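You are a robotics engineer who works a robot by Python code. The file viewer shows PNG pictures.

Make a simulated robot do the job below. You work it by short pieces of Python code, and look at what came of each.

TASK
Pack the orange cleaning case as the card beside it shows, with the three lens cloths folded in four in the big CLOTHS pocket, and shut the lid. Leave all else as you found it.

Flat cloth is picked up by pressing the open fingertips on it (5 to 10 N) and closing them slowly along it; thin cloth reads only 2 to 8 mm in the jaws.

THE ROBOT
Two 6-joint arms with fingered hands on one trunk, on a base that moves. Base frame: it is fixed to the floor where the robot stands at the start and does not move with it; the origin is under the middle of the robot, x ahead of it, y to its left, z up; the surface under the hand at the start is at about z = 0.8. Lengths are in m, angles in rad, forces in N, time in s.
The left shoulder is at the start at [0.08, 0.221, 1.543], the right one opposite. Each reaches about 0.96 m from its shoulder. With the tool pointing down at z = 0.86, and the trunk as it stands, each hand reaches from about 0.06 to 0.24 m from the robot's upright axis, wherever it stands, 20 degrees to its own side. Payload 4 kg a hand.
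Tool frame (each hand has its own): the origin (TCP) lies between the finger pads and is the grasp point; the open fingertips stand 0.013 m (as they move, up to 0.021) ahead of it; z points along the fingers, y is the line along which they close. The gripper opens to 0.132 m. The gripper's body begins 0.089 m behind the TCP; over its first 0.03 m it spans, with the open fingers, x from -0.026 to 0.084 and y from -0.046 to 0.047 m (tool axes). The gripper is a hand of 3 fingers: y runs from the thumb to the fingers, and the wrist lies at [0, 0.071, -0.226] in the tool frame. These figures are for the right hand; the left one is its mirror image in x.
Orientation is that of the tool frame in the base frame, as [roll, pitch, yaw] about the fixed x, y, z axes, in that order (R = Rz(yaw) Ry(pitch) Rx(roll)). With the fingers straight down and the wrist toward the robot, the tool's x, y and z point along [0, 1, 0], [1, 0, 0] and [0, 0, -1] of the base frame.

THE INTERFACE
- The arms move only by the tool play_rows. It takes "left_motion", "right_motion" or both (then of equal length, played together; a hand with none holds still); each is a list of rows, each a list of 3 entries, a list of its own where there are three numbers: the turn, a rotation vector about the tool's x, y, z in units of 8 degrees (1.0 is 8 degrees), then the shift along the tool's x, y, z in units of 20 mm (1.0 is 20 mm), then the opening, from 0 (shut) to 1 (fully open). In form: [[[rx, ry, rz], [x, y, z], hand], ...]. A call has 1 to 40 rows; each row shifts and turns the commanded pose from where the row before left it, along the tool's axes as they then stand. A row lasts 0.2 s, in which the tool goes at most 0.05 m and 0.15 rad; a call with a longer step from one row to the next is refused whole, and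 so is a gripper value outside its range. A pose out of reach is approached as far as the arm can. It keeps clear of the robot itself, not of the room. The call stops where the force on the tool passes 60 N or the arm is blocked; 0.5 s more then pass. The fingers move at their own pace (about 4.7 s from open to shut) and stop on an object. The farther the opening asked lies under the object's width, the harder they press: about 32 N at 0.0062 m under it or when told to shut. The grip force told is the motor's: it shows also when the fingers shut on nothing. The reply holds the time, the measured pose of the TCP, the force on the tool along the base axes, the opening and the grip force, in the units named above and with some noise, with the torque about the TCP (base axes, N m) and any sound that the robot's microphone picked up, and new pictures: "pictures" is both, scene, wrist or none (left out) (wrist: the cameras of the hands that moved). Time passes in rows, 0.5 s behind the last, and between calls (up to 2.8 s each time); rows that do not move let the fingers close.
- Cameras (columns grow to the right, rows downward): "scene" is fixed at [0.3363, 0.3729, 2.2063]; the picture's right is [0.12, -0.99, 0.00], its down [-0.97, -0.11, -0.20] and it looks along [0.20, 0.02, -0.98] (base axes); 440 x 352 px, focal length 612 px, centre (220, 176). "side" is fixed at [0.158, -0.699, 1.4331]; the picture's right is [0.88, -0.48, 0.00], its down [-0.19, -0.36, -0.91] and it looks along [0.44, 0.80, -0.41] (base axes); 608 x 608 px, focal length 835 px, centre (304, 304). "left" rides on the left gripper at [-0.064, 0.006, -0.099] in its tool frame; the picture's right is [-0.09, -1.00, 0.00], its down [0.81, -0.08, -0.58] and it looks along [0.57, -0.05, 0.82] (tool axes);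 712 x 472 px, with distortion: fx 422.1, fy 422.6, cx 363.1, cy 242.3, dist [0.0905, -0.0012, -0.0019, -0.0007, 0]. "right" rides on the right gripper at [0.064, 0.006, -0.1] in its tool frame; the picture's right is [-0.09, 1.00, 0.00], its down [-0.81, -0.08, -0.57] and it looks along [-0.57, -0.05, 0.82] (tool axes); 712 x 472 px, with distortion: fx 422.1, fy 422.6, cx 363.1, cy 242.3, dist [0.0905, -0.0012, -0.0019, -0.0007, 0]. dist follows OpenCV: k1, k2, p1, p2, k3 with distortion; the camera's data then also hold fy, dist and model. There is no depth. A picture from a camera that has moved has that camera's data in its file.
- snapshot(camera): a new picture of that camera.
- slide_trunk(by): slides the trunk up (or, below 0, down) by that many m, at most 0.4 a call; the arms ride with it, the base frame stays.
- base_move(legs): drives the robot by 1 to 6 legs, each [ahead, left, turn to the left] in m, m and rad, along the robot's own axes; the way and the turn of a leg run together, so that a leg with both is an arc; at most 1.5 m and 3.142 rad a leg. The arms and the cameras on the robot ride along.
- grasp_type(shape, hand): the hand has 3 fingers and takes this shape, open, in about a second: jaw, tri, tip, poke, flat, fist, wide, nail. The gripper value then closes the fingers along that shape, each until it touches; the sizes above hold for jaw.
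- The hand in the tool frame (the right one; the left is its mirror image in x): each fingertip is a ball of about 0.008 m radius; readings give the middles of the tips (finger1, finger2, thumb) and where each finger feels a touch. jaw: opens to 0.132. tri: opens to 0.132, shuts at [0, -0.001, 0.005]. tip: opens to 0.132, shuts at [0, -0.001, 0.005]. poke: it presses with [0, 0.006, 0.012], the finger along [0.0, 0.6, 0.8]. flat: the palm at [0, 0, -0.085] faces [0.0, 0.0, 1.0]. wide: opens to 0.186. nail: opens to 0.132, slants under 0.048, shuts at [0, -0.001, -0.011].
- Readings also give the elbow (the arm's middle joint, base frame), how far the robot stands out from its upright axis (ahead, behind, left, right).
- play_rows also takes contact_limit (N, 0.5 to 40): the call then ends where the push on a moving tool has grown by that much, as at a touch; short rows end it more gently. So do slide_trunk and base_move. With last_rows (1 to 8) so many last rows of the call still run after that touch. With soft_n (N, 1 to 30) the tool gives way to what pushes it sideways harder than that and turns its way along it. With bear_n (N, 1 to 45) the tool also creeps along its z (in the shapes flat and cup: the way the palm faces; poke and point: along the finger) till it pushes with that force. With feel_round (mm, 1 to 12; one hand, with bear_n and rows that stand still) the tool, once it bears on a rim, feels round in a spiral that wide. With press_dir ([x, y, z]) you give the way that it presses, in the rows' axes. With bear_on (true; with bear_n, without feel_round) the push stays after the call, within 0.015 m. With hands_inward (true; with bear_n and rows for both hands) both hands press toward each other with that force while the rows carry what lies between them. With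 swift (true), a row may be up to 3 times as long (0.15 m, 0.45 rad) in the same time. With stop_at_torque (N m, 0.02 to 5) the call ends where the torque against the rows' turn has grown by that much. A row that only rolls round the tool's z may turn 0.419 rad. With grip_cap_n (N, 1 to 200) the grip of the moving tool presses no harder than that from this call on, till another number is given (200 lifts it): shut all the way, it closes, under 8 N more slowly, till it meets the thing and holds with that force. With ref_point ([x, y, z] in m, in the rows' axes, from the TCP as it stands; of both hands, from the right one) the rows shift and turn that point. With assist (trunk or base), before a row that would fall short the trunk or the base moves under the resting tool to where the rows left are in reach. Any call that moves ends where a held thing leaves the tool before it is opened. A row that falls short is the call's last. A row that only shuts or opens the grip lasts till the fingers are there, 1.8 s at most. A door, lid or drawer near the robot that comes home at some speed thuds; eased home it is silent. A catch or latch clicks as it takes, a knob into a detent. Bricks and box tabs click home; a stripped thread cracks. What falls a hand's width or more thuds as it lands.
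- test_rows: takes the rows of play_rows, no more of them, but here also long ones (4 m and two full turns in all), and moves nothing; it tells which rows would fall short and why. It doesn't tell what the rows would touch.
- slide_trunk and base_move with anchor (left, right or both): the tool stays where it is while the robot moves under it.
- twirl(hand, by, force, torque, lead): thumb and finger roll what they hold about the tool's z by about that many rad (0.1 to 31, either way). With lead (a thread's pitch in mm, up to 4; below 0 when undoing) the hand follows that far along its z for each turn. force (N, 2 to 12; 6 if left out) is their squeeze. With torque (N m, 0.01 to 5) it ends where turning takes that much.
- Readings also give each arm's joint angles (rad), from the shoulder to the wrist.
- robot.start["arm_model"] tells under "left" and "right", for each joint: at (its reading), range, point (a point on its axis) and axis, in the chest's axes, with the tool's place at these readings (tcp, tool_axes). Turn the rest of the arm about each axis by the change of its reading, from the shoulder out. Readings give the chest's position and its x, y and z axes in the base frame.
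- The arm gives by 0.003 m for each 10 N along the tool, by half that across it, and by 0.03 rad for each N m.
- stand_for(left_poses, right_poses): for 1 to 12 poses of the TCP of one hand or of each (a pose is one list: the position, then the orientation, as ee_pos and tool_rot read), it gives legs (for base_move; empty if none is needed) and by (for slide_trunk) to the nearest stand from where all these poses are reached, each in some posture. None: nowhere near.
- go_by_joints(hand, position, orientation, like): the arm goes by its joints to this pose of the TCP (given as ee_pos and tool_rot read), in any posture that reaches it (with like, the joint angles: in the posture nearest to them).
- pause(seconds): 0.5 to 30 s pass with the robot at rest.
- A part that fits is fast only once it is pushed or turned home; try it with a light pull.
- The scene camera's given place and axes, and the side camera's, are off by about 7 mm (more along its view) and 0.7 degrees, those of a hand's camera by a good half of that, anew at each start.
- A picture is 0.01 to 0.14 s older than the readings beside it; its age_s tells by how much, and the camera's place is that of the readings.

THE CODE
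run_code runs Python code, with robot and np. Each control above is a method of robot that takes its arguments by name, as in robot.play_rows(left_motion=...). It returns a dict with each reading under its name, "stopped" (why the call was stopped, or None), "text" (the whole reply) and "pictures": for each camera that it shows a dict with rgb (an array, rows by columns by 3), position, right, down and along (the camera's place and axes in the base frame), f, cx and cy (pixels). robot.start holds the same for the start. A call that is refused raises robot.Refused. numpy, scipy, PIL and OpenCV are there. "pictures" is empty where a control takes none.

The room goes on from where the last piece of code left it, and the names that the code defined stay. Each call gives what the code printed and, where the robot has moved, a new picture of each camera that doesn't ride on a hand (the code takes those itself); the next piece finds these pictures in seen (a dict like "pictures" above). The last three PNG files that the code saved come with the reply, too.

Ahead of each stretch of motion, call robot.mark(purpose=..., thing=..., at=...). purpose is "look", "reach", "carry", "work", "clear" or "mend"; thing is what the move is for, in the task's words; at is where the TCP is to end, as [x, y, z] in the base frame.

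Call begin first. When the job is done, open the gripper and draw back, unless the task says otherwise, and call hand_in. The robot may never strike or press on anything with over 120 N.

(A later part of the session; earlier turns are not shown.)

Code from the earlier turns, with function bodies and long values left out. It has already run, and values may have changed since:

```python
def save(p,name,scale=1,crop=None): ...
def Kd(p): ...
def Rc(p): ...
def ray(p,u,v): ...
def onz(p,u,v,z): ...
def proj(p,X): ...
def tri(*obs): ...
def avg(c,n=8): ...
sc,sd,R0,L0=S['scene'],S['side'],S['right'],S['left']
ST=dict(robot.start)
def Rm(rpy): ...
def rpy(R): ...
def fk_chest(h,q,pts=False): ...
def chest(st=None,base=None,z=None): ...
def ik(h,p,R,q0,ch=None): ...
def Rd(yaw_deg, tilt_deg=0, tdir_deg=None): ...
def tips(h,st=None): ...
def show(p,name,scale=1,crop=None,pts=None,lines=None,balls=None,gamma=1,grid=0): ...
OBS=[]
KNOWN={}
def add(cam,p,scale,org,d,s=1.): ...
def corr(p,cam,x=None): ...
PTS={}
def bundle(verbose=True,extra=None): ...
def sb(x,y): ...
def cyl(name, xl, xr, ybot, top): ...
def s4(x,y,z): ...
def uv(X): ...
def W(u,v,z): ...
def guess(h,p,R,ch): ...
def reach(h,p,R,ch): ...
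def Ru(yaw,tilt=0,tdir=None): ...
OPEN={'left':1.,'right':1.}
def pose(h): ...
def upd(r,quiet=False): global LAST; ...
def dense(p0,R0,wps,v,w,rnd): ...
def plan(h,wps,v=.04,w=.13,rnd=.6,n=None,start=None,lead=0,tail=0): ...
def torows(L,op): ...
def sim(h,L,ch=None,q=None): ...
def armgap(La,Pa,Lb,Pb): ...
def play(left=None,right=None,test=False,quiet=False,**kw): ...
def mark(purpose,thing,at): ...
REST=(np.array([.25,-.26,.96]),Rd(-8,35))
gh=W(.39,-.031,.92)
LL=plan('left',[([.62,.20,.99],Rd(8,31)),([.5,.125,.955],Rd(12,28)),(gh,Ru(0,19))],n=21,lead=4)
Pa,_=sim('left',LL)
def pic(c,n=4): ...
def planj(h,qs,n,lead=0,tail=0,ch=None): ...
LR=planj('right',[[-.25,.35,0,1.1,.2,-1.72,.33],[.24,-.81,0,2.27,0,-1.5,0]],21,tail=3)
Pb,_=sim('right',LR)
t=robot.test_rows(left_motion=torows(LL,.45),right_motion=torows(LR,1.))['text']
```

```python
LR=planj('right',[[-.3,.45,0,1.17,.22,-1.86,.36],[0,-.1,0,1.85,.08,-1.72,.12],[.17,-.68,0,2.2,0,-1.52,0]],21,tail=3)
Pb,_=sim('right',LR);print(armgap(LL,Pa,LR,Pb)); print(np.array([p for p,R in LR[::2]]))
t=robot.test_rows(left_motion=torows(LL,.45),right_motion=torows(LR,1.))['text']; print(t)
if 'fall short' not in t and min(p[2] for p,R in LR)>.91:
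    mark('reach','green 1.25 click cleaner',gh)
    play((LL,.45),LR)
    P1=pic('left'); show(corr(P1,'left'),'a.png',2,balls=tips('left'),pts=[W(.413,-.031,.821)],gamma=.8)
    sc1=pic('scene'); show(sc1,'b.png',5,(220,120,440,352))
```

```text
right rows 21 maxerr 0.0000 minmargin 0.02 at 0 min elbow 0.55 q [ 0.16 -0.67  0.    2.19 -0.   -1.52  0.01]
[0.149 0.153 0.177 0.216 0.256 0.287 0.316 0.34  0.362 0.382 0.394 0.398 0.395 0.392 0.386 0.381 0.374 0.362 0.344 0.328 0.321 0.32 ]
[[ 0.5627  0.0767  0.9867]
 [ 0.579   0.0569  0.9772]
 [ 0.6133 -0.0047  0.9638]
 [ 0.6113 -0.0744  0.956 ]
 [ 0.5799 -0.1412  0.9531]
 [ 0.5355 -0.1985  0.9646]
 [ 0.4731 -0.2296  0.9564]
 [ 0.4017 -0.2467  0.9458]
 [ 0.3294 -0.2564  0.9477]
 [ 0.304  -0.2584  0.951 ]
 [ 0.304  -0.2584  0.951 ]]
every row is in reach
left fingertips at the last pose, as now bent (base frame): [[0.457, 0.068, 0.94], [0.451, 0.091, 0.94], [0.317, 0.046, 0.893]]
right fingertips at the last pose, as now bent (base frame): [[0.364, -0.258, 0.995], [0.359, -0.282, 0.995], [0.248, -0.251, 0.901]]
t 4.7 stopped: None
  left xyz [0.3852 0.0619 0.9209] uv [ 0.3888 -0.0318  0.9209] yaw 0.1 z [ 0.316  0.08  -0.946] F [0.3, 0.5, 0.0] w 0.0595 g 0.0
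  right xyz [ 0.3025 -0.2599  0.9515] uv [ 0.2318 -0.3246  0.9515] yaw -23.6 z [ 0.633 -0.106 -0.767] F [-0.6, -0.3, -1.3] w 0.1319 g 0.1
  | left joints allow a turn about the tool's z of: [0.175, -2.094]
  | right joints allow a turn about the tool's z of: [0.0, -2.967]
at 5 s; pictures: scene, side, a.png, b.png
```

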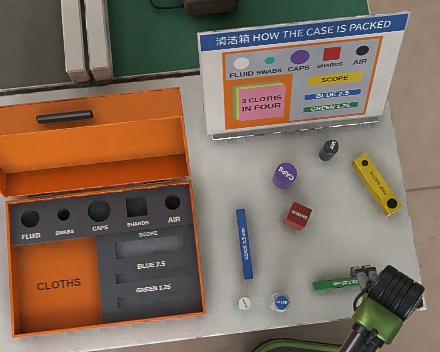

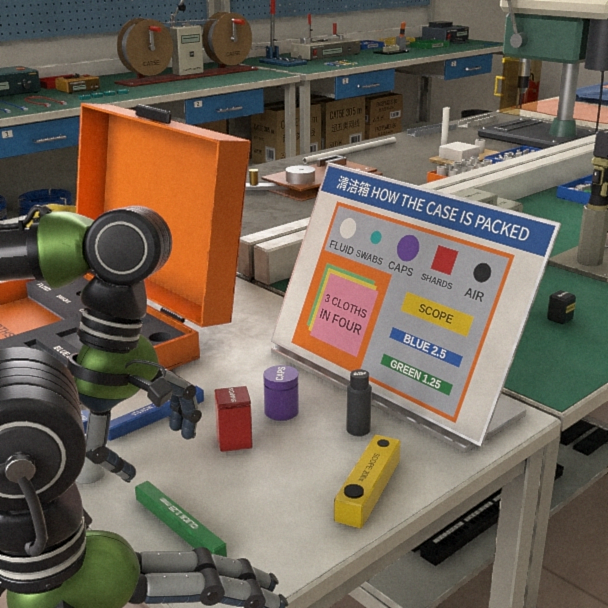

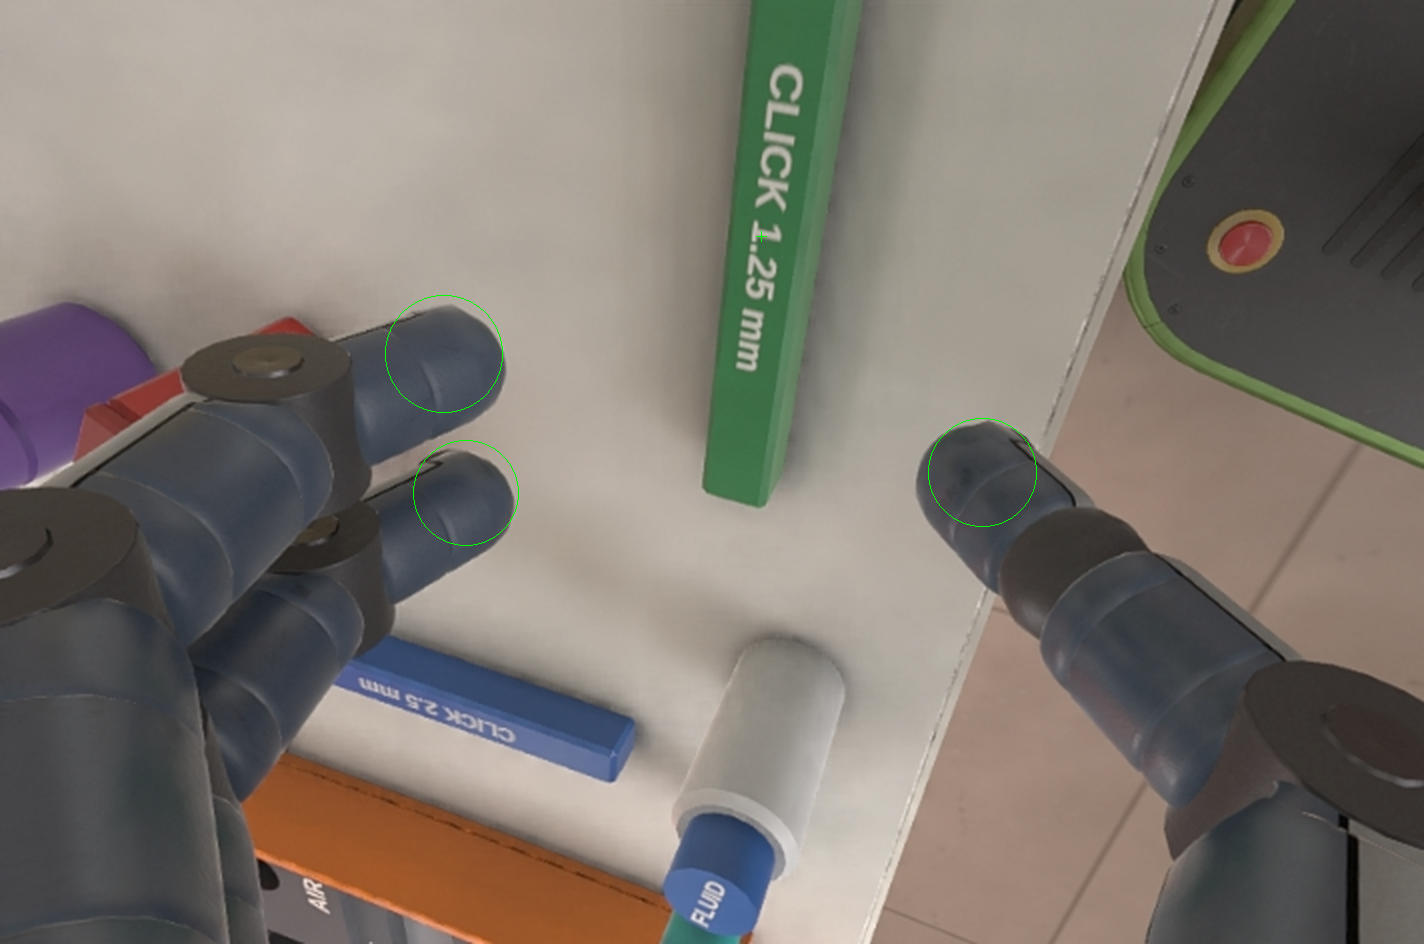

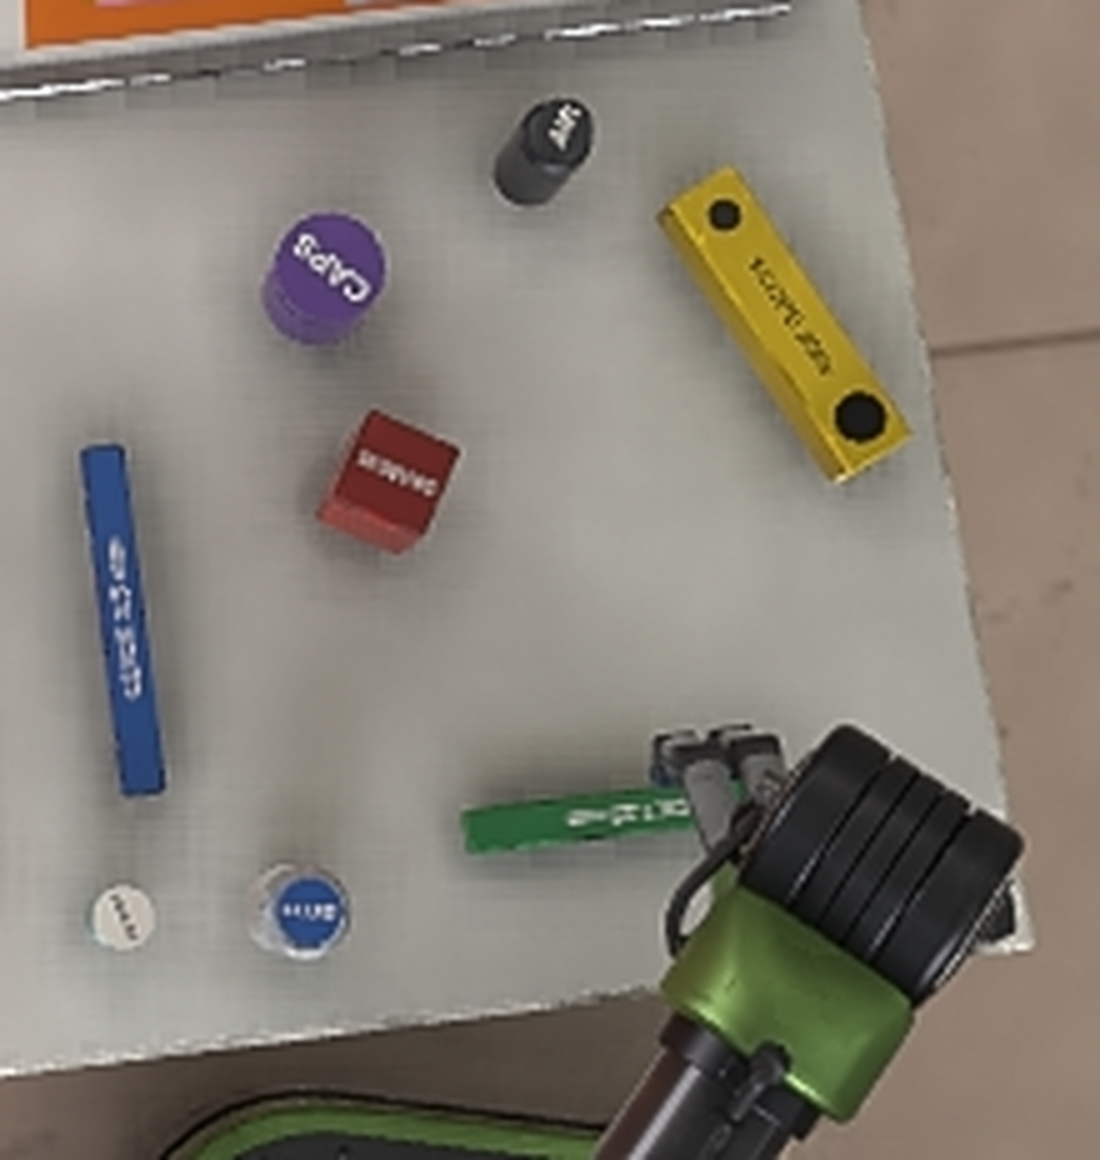

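```python
sd1=pic('side')
for i,X in enumerate(tips('left')): KNOWN[f'lt{i}_1']=X
add('left',P1,2,(0,0),dict(g3=(703,489),g4=(763,506),b1=(613,782),b2=(615,748),fluidtop=(711,893)),1.)
add('left',P1,2,(0,0),dict(lt0_1=(448,362),lt1_1=(463,501),lt2_1=(975,478)),4.)
add('side',sd,3.2,(20,330),dict(g3=(408,482),g4=(367,501),b1=(264,300),b2=(286,317),b3=(589,193),b4=(567,178),fluidtop=(198,273),airtop=(1087,139),r1=(633,238),r2=(739,228),r3=(723,179),r4=(623,189)),.6)
add('scene',sc1,5,(220,120),dict(g3=(463,812),g4=(467,853),b1=(123,797),b2=(164,793),b3=(123,444),b4=(82,449),fluidtop=(309,912),airtop=(560,134),r1=(339,499),r2=(423,537),r3=(461,447),r4=(376,409),d1=(860,416),d2=(724,214),s1=(849,477),s2=(910,435)),.5)
bundle()
for n in ['g1','g2','g3','g4','b1','b2','b3','b4','r1','r2','r3','r4','s1','s2','s3','s4','fluidtop','airtop','swabtop','capstop','FR','BR','BL','hF','hS','hC','hA']: print(n,uv(PTS[n]))
show(sd1,'a.png',5,(60,90,270,340))
```

```text
{'scene': array([-0.0002,  0.0048, -0.0123, -0.0016,  0.015 , -0.0119]), 'side': array([0.0019, 0.0007, 0.0027, 0.004 , 0.0007, 0.0067]), 'left': array([ 0.0004, -0.0023, -0.0022, -0.0004,  0.0006, -0.0052]), 'right': array([-0.0016,  0.0013,  0.003 , -0.0013, -0.0008,  0.0027])}
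outliers [('side', 'r2', array([-1.3678,  0.2532])), ('side', 'r4', array([ 1.3862, -0.2367])), ('scene', 'airtop', array([ 0.4213, -1.0007])), ('scene', 'r2', array([  0.5032, -19.608 ])), ('scene', 'r4', array([-0.4701, 20.4025]))]
g1 [ 0.4033 -0.1137  0.821 ]
g2 [ 0.4195 -0.1137  0.8215]
g3 [0.4217 0.0472 0.8199]
g4 [0.4032 0.0476 0.8196]
b1 [0.4462 0.1987 0.8226]
b2 [0.4463 0.1799 0.8217]
b3 [0.6045 0.1793 0.8214]
b4 [0.605  0.1979 0.8213]
r1 [0.5636 0.0886 0.8532]
r2 [0.5855 0.0477 0.8663]
r3 [0.5747 0.039  0.8978]
r4 [0.5541 0.0782 0.8851]
s1 [ 0.5515 -0.1491  0.8336]
s2 [ 0.5662 -0.1795  0.835 ]
s3 [ 0.6873 -0.0867  0.8333]
s4 [ 0.7017 -0.1172  0.8331]
fluidtop [0.3866 0.1303 0.889 ]
airtop [ 0.7143 -0.0291  0.891 ]
swabtop [0.3936 0.2099 0.8885]
capstop [0.6684 0.0792 0.8646]
FR [0.382  0.2935 0.851 ]
BR [0.6787 0.2928 0.8532]
BL [0.6769 0.7125 0.85  ]
hF [0.6339 0.662  0.8433]
hS [0.6348 0.5877 0.8423]
hC [0.6344 0.5081 0.8422]
hA [0.6358 0.341  0.8407]
at 5 s; pictures: a.png
```

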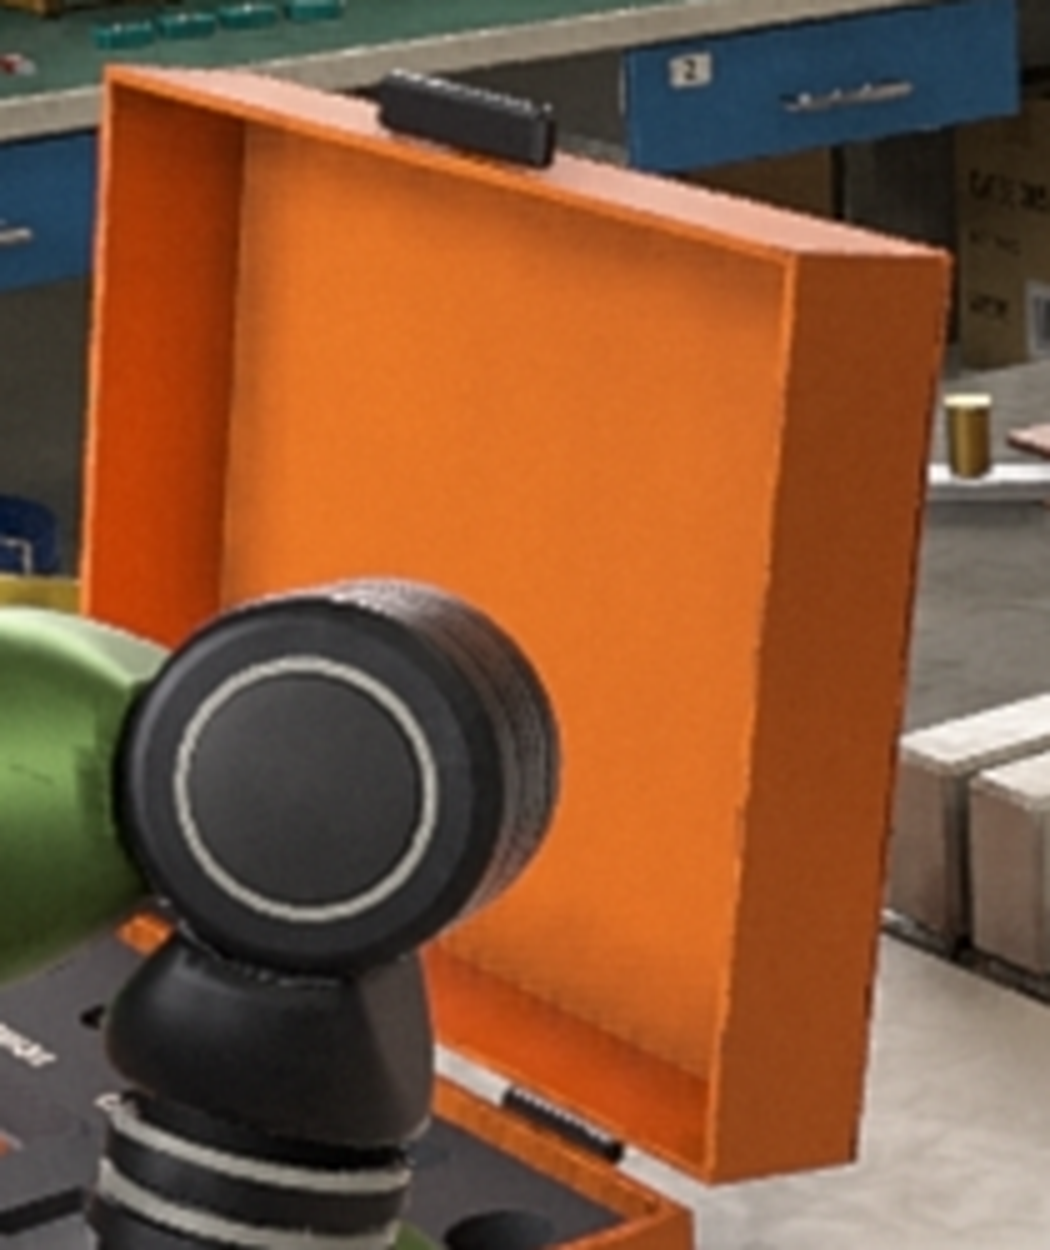

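```python
OBS[:]=[o for o in OBS if not(o[0]=='scene' and o[2] in('r1','r2','r3','r4'))]
add('scene',sc1,5,(220,120),dict(r4=(339,499),r1=(423,537),r2=(461,447),r3=(376,409)),.5)
add('side',sd1,5,(60,90),dict(lidR=(793,257),lidO=(950,255),lidB=(710,1184),hdR=(551,112),hdL=(385,72)),.7)
add('scene',sc,4,(0,70),dict(lidR=(731,185),lidO=(718,69),lidB=(762,429),hdR=(370,168),hdL=(147,191)),.7)
bundle()
for n in ['g1','g2','g3','g4','r1','r2','r3','r4','lidR','lidO','lidB','hdR','hdL']: print(n,uv(PTS[n]))
G=np.mean([PTS[k] for k in ['g1','g2','g3','g4']],0); print(uv(G))
gp=np.r_[G[:2],.819]
L=plan('left',[(gp+[0,0,.035],Ru(0,3)),(gp,Ru(0),.015)],v=.03,w=.08,tail=1)
sim('left',L)
def ok(left=None,right=None):
    a={}
    for h,x in (('left',left),('right',right)):
        if x is not None:
            L,op=x if isinstance(x,tuple) else (x,OPEN[h]); a[h+'_motion']=torows(L,op)[:40]
    t=robot.test_rows(**a)['text']
    if 'fall short' in t: print(t); return False
    return True
if ok((L,.3)):
    mark('reach','green 1.25 click cleaner',gp)
    play((L,.3))
    P2=pic('left'); show(corr(P2,'left'),'a.png',2,balls=tips('left'),pts=[PTS['g3'],PTS['g4']],gamma=.8)
    show(corr(pic('side'),'side'),'b.png',6,(100,420,280,600),balls=tips('left'))
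```

```text
{'scene': array([-0.0006,  0.0065, -0.0124, -0.0004,  0.0152, -0.0122]), 'side': array([0.0025, 0.0007, 0.0024, 0.004 , 0.0002, 0.0071]), 'left': array([ 0.0004, -0.0024, -0.0023, -0.0007,  0.0007, -0.0053]), 'right': array([-0.0016,  0.0013,  0.003 , -0.0012, -0.0008,  0.0026])}
outliers [('scene', 'airtop', array([ 0.4256, -1.0237]))]
g1 [ 0.4033 -0.1137  0.8209]
g2 [ 0.4195 -0.1136  0.8215]
g3 [0.4216 0.0472 0.82  ]
g4 [0.4032 0.0476 0.8196]
r1 [0.5407 0.057  0.876 ]
r2 [0.5781 0.0346 0.8754]
r3 [0.5987 0.0701 0.8759]
r4 [0.5615 0.0916 0.8764]
lidR [0.7382 0.2947 1.151 ]
lidO [0.7978 0.2945 1.1422]
lidB [0.6859 0.2942 0.8589]
hdR [0.7586 0.4525 1.17  ]
hdL [0.758  0.5513 1.1705]
[ 0.4119 -0.0331  0.8205]
left rows 10 maxerr 0.0000 minmargin 0.06 at 4 min elbow 1.08 q [-0.33  0.19  0.    1.08  0.37 -1.86  0.57]
t 7.5 stopped: None
  left xyz [0.407  0.0664 0.8192] uv [ 0.4111 -0.0326  0.8192] yaw 0.0 z [-0.001 -0.002 -1.   ] F [0.1, 0.6, -0.3] w 0.0404 g 0.0
  right xyz [ 0.3031 -0.26    0.9514] uv [ 0.2323 -0.3248  0.9514] yaw -23.6 z [ 0.633 -0.106 -0.767] F [-0.9, -0.1, -1.4] w 0.1319 g 0.1
  | left joints allow a turn about the tool's z of: [3.665, -2.269]
at 7 s; pictures: scene, side, a.png, b.png
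```

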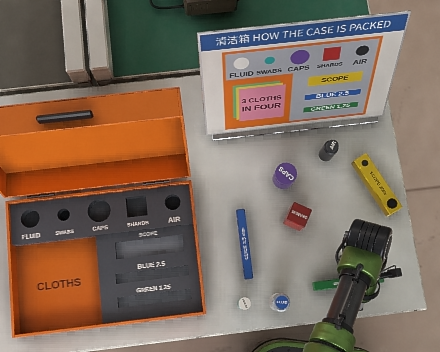

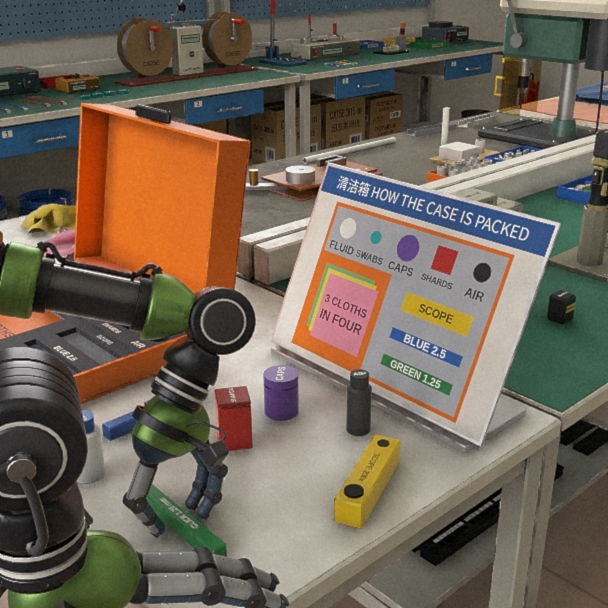

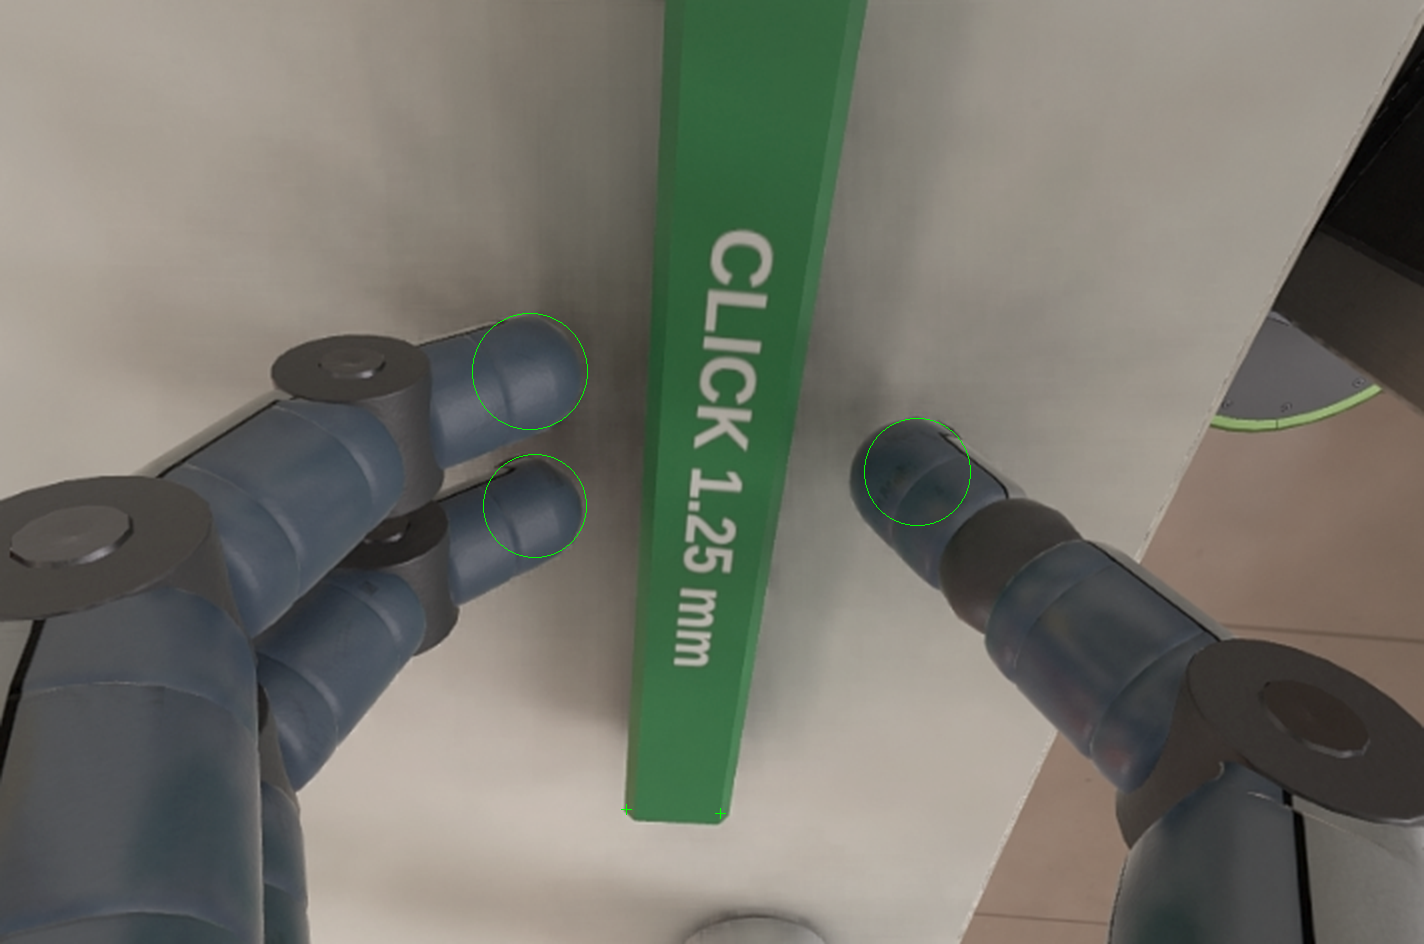

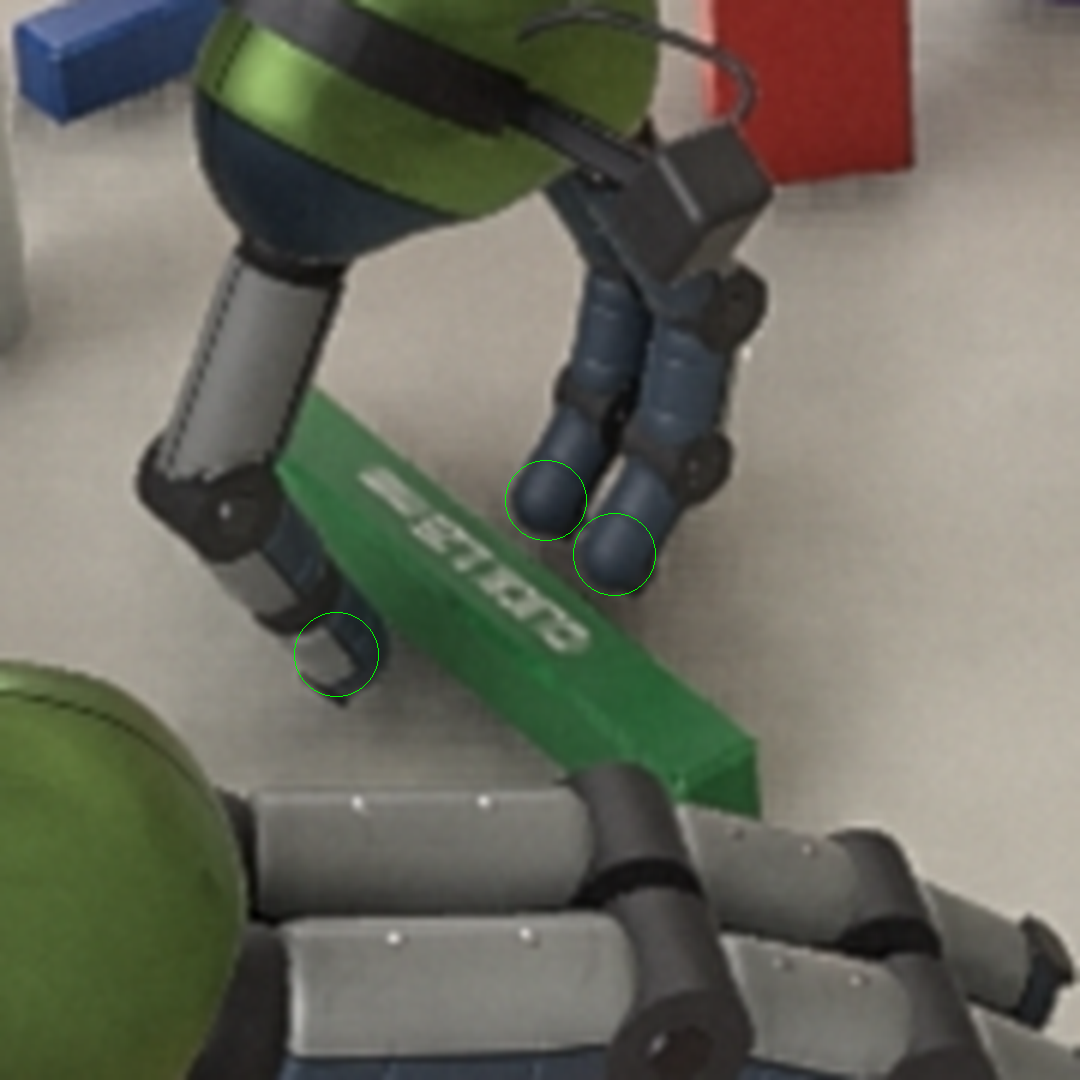

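```python
sd2=pic('side'); p,R=pose('left')
for n,a,b in [('f dist',(351,363),(703,467)),('f mid',(72,535),(742,300)),('th mid',(1312,718),(226,511))]:
    X,e=tri((corr(P2,'left'),a[0]/2,a[1]/2),(corr(sd2,'side'),100+b[0]/6,420+b[1]/6)); print(n,R.T@(X-p),e)
print(ST['left_fingertips'])
SD=corr(sd,'side'); SC=corr(sc,'scene')
def s5(x,y): return x/5,170+y/5
for n,a,b in [('scope FL',(465,757),(282,817)),('scope BL',(461,690),(380,790)),('blue FL',(464,856),(120,864)),('blue BL',(462,816),(178,847)),('green BL',(471,912),(25,897)),('sh BL',(503,511),(682,718)),('sh FL',(508,590),(573,755)),('sh FR',(590,581),(640,796))]:
    X,e=tri((SC,a[0]/4,70+a[1]/4),(SD,*s5(*b))); print(n,uv(X),e)
show(sd,'a.png',11,(0,290,130,400),gamma=.6)
```

```text
f dist [-0.0194  0.0434 -0.0123] [0.0, 0.0]
f mid [-0.0185  0.0548 -0.0443] [0.0011, 0.0011]
th mid [-0.0092 -0.0547 -0.0463] [0.0004, 0.0004]
[[-0.0112, 0.0271, 0.0046], [0.0122, 0.0273, 0.0048], [-0.0001, -0.0298, 0.0043]]
scope FL [0.523  0.4791 0.8359] [0.0009, 0.0009]
scope BL [0.5597 0.4789 0.8341] [0.0003, 0.0003]
blue FL [0.4688 0.4842 0.8352] [0.0008, 0.0008]
blue BL [0.4898 0.484  0.8345] [0.0002, 0.0002]
green BL [0.4372 0.4833 0.8346] [0.0, 0.0]
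sh BL [0.6575 0.4461 0.8412] [0.0003, 0.0003]
sh FL [0.6134 0.4466 0.8406] [0.0011, 0.0011]
sh FR [0.6124 0.4005 0.8418] [0.0003, 0.0003]
at 7 s; pictures: a.png
```

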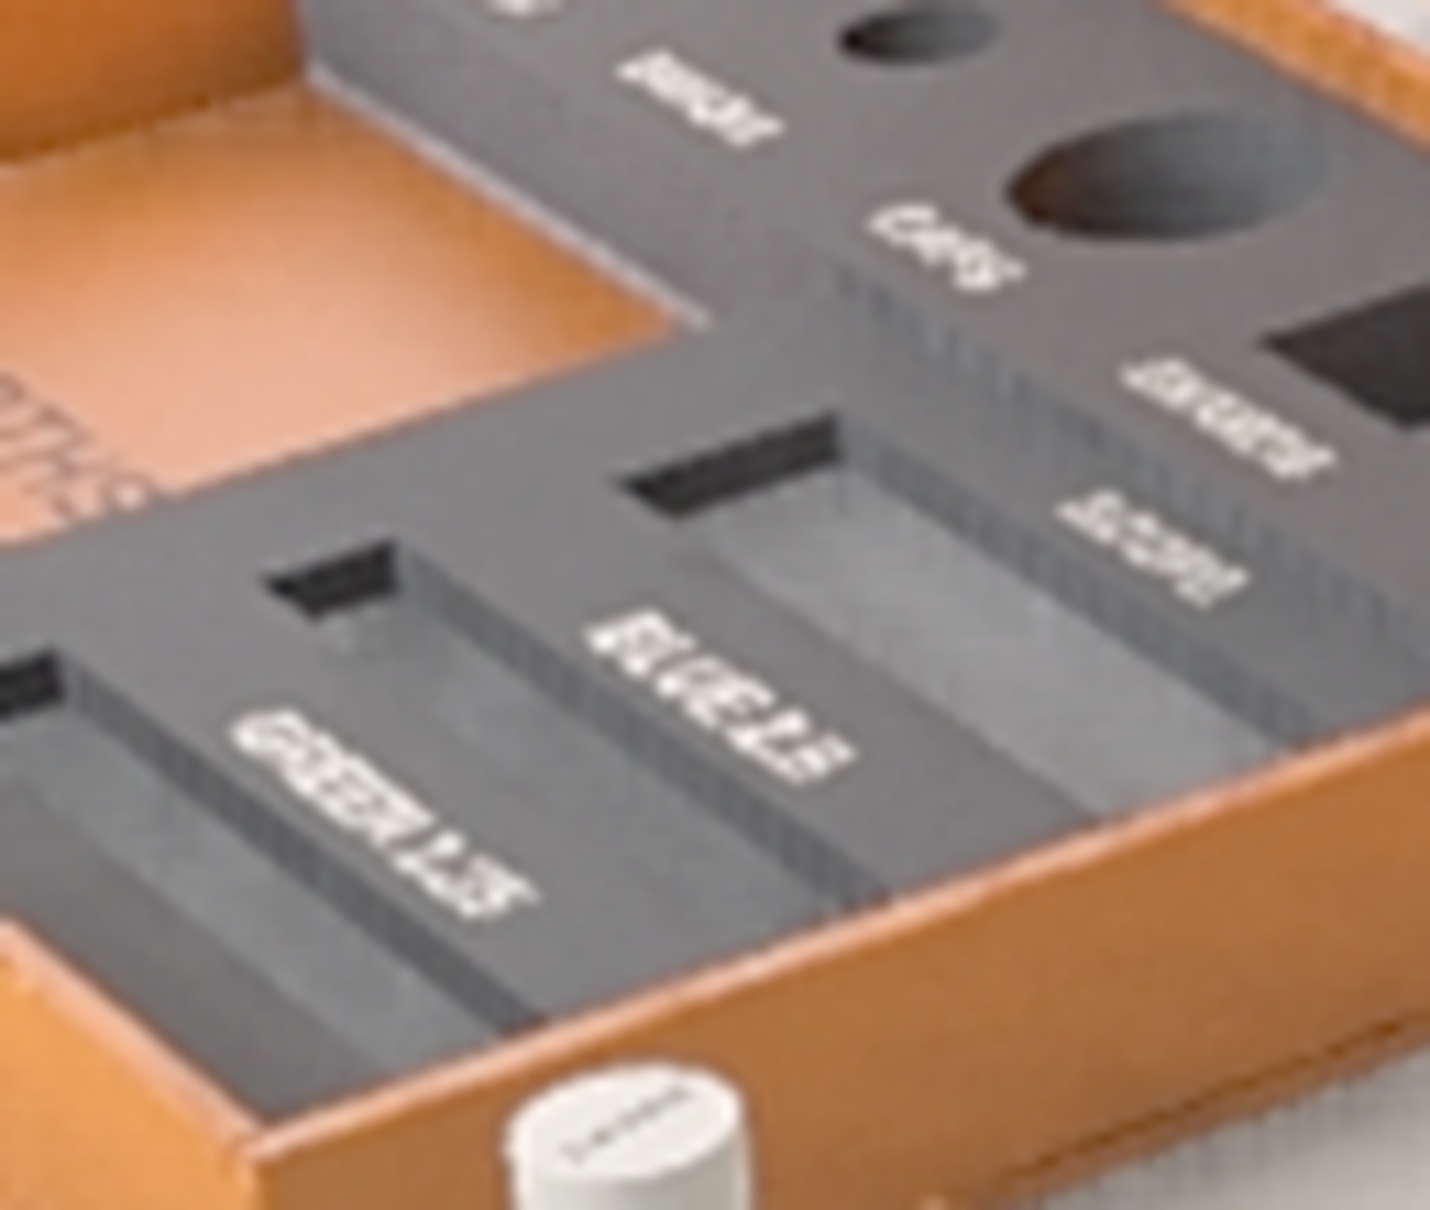

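```python
def hold(h,op,n=1,**kw):
    p,R=pose(h); return play(**{h:([(p,R)]*(n+1),op)},**kw)
mark('reach','green 1.25 click cleaner',gp)
hold('left',0.,2,grip_cap_n=14)
print(ST['left_fingertips'])
P3=pic('left')
tgt=W(.4265,.402,.91)
L=plan('left',[(W(.412,-.033,.85),Ru(8),.025),(W(.43,0.0,.915),Ru(60)),(W(.45,.10,.935),Ru(110)),(W(.44,.28,.935),Ru(160)),(tgt,Ru(180))],tail=1)
sim('left',L)
if .012<ST['left_gripper_width']<.024 and ok(L):
    mark('carry','green 1.25 click cleaner',W(.4265,.402,.848))
    play(L)
    P4=pic('left'); show(corr(P4,'left'),'b.png',2,balls=tips('left'),gamma=.7)
show(corr(P3,'left'),'a.png',1)
```

```text
t 9.4 stopped: None
  left xyz [0.4068 0.0666 0.8191] uv [ 0.4109 -0.0324  0.8191] yaw 0.0 z [-0.002 -0.    -1.   ] F [0.2, 0.4, -0.2] w 0.0186 g 14.0
  right xyz [ 0.303  -0.2599  0.9514] uv [ 0.2323 -0.3247  0.9514] yaw -23.6 z [ 0.633 -0.106 -0.767] F [-0.8, -0.4, -1.3] w 0.1319 g 0.1
  | left_mean force: [0.18, 0.43, -0.11]
  | left_touch: [[-0.0127, 0.0119, 0.0037], [0.0128, 0.0117, 0.0036], [0.0002, -0.0083, 0.0032]]
  | right_mean force: [-0.68, -0.23, -1.19]
  | left joints allow a turn about the tool's z of: [3.665, -2.269]
[[-0.012, 0.0165, 0.0048], [0.0123, 0.0169, 0.0051], [0.0005, -0.015, 0.0033]]
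left rows 29 maxerr 0.0000 minmargin 0.09 at 3 min elbow 1.08 q [ 0.98 -0.19  0.    1.78  0.51 -1.09  2.28]
t 16.3 stopped: None
  left xyz [0.3199 0.4915 0.9102] uv [0.4279 0.401  0.9102] yaw -180.1 z [ 0.001  0.002 -1.   ] F [-1.2, 0.7, 0.5] w 0.018 g 13.7
  right xyz [ 0.3025 -0.2593  0.9518] uv [ 0.2319 -0.324   0.9518] yaw -23.6 z [ 0.633 -0.108 -0.767] F [-0.4, -0.3, -1.1] w 0.1319 g 0.1
  | left_touch: [[-0.0112, 0.0103, 0.0041], [0.0119, 0.0113, 0.0043], [0.0, -0.0093, 0.0046]]
  | left joints allow a turn about the tool's z of: [1.396, -0.524]
at 16 s; pictures: scene, side, b.png, a.png
```

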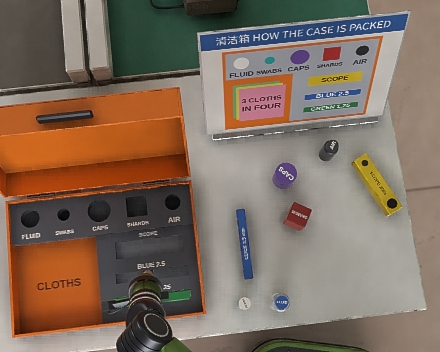

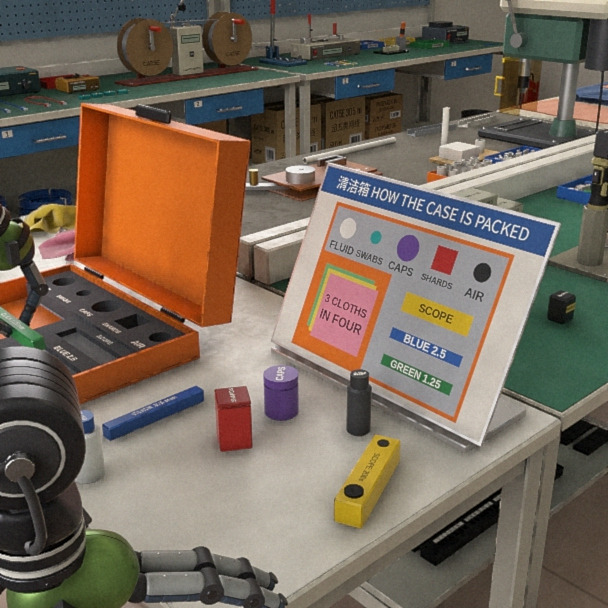

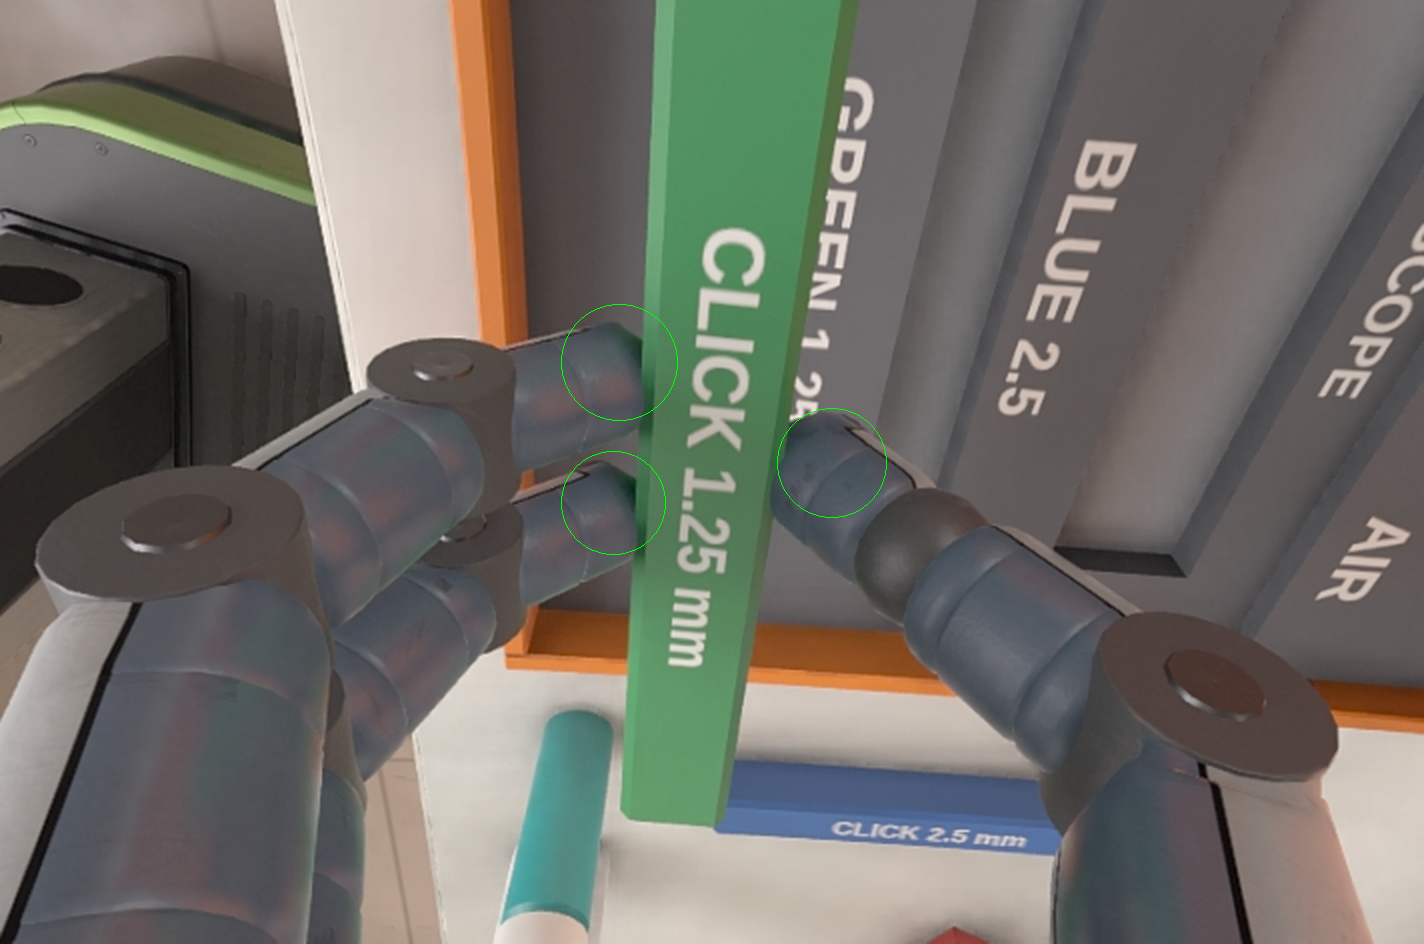

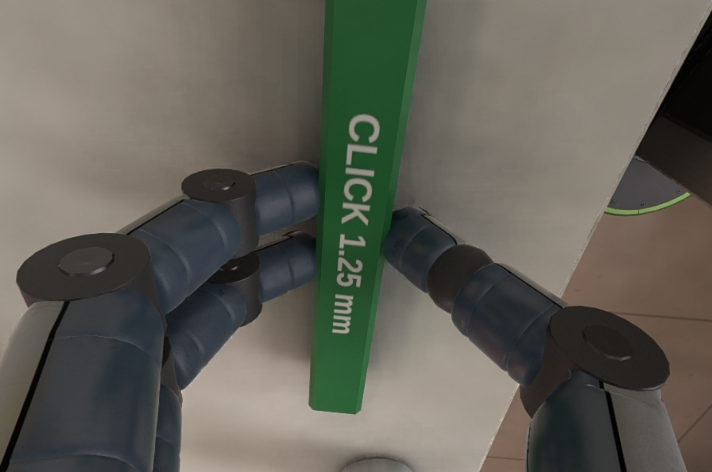

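```python
add('left',P2,2,(0,0),dict(g3=(631,820),g4=(724,825)),1.5)
add('left',P4,2,(0,0),dict(FR=(506,668),spFR=(1053,568),spBR=(1187,577)),1.)
add('scene',sc,4,(0,70),dict(spFR=(735,722),spBR=(732,658),spFL=(465,757),spBL=(461,690),bpFL=(464,856),bpBL=(462,816),gpBL=(471,912)),.6)
add('side',sd,11,(0,290),dict(spFL=(610,483),spBL=(838,412),bpFL=(262,580),bpBL=(392,538),gpBL=(58,647)),.5)
bundle()
for n in ['FR','spFR','spBR','spFL','spBL','bpFL','bpBL','gpBL','g3','g4','g1','g2']: print(n,uv(PTS[n]))
def rect(u0,u1,v0,v1,z,n=8):
    c=[W(u0,v0,z),W(u1,v0,z),W(u1,v1,z),W(u0,v1,z),W(u0,v0,z)]
    return np.concatenate([np.linspace(a,b,n) for a,b in zip(c[:-1],c[1:])])
C4=corr(P4,'left')
for n,qs,z in [('blue front edge',[(978,0),(885,400)],.834),('blue back edge',[(1108,0),(952,480)],.834),('scope front',[(1285,0),(1060,555)],.834),('scope end',[(1053,568),(1187,577)],.834),('front rim',[(447,0),(506,668),(950,697)],.851)]:
    print(n,uv(np.array([onz(C4,x/2,y/2,z) for x,y in qs])))
p,R=pose('left'); print('pen in hand',[(R.T@(onz(C4,x/2,y/2,p[2]+.001)-p)) for x,y in [(629,820),(713,826),(672,0),(843,0)]])
show(C4,'a.png',2,lines=[rect(.523,.560,.326,.480,.834),rect(.468,.490,.321,.485,.834),rect(.416,.438,.321,.485,.834)],gamma=.6)
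sc4=pic('scene'); show(corr(sc4,'scene'),'b.png',9,(90,230,220,340),lines=[rect(.523,.560,.326,.480,.834),rect(.468,.490,.321,.485,.834),rect(.416,.438,.321,.485,.834)],pts=[p+R@[.08,0,-.001],p+R@[-.08,0,-.001]],gamma=.6)
```

```text
{'scene': array([ 0.0004,  0.0041, -0.013 , -0.0031,  0.0145, -0.0148]), 'side': array([ 0.0064, -0.0007,  0.0019,  0.0029, -0.0036,  0.009 ]), 'left': array([ 0.0002, -0.0033, -0.0014, -0.0065,  0.004 , -0.0063]), 'right': array([-0.0016,  0.0013,  0.0029, -0.0029, -0.0016,  0.0004])}
outliers [('side', 'fluidtop', array([0.4324, 1.6611])), ('scene', 'airtop', array([ 0.4242, -1.0202]))]
FR [0.3798 0.2928 0.8531]
spFR [0.5222 0.3271 0.8362]
spBR [0.5592 0.3257 0.8338]
spFL [0.5202 0.4792 0.8366]
spBL [0.5576 0.4785 0.8365]
bpFL [0.4668 0.4837 0.8369]
bpBL [0.4876 0.4835 0.8369]
gpBL [0.4354 0.4825 0.8374]
g3 [0.4203 0.0464 0.822 ]
g4 [0.4021 0.047  0.8215]
g1 [ 0.4028 -0.1141  0.8217]
g2 [ 0.419  -0.114   0.8222]
blue front edge [[0.4671 0.4523 0.834 ]
 [0.4681 0.3721 0.834 ]]
blue back edge [[0.4896 0.4539 0.834 ]
 [0.4895 0.3511 0.834 ]]
scope front [[0.5195 0.4556 0.834 ]
 [0.5238 0.3299 0.834 ]]
scope end [[0.5234 0.3253 0.834 ]
 [0.5591 0.3259 0.834 ]]
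front rim [[0.3786 0.4454 0.851 ]
 [0.3791 0.2905 0.851 ]
 [0.5003 0.2908 0.851 ]]
pen in hand [array([ 0.0835,  0.011 , -0.0012]), array([ 0.084 , -0.0054, -0.0012]), array([-0.0553,  0.0114, -0.0009]), array([-0.0569, -0.0055, -0.0009])]
at 16 s; pictures: a.png, b.png
```

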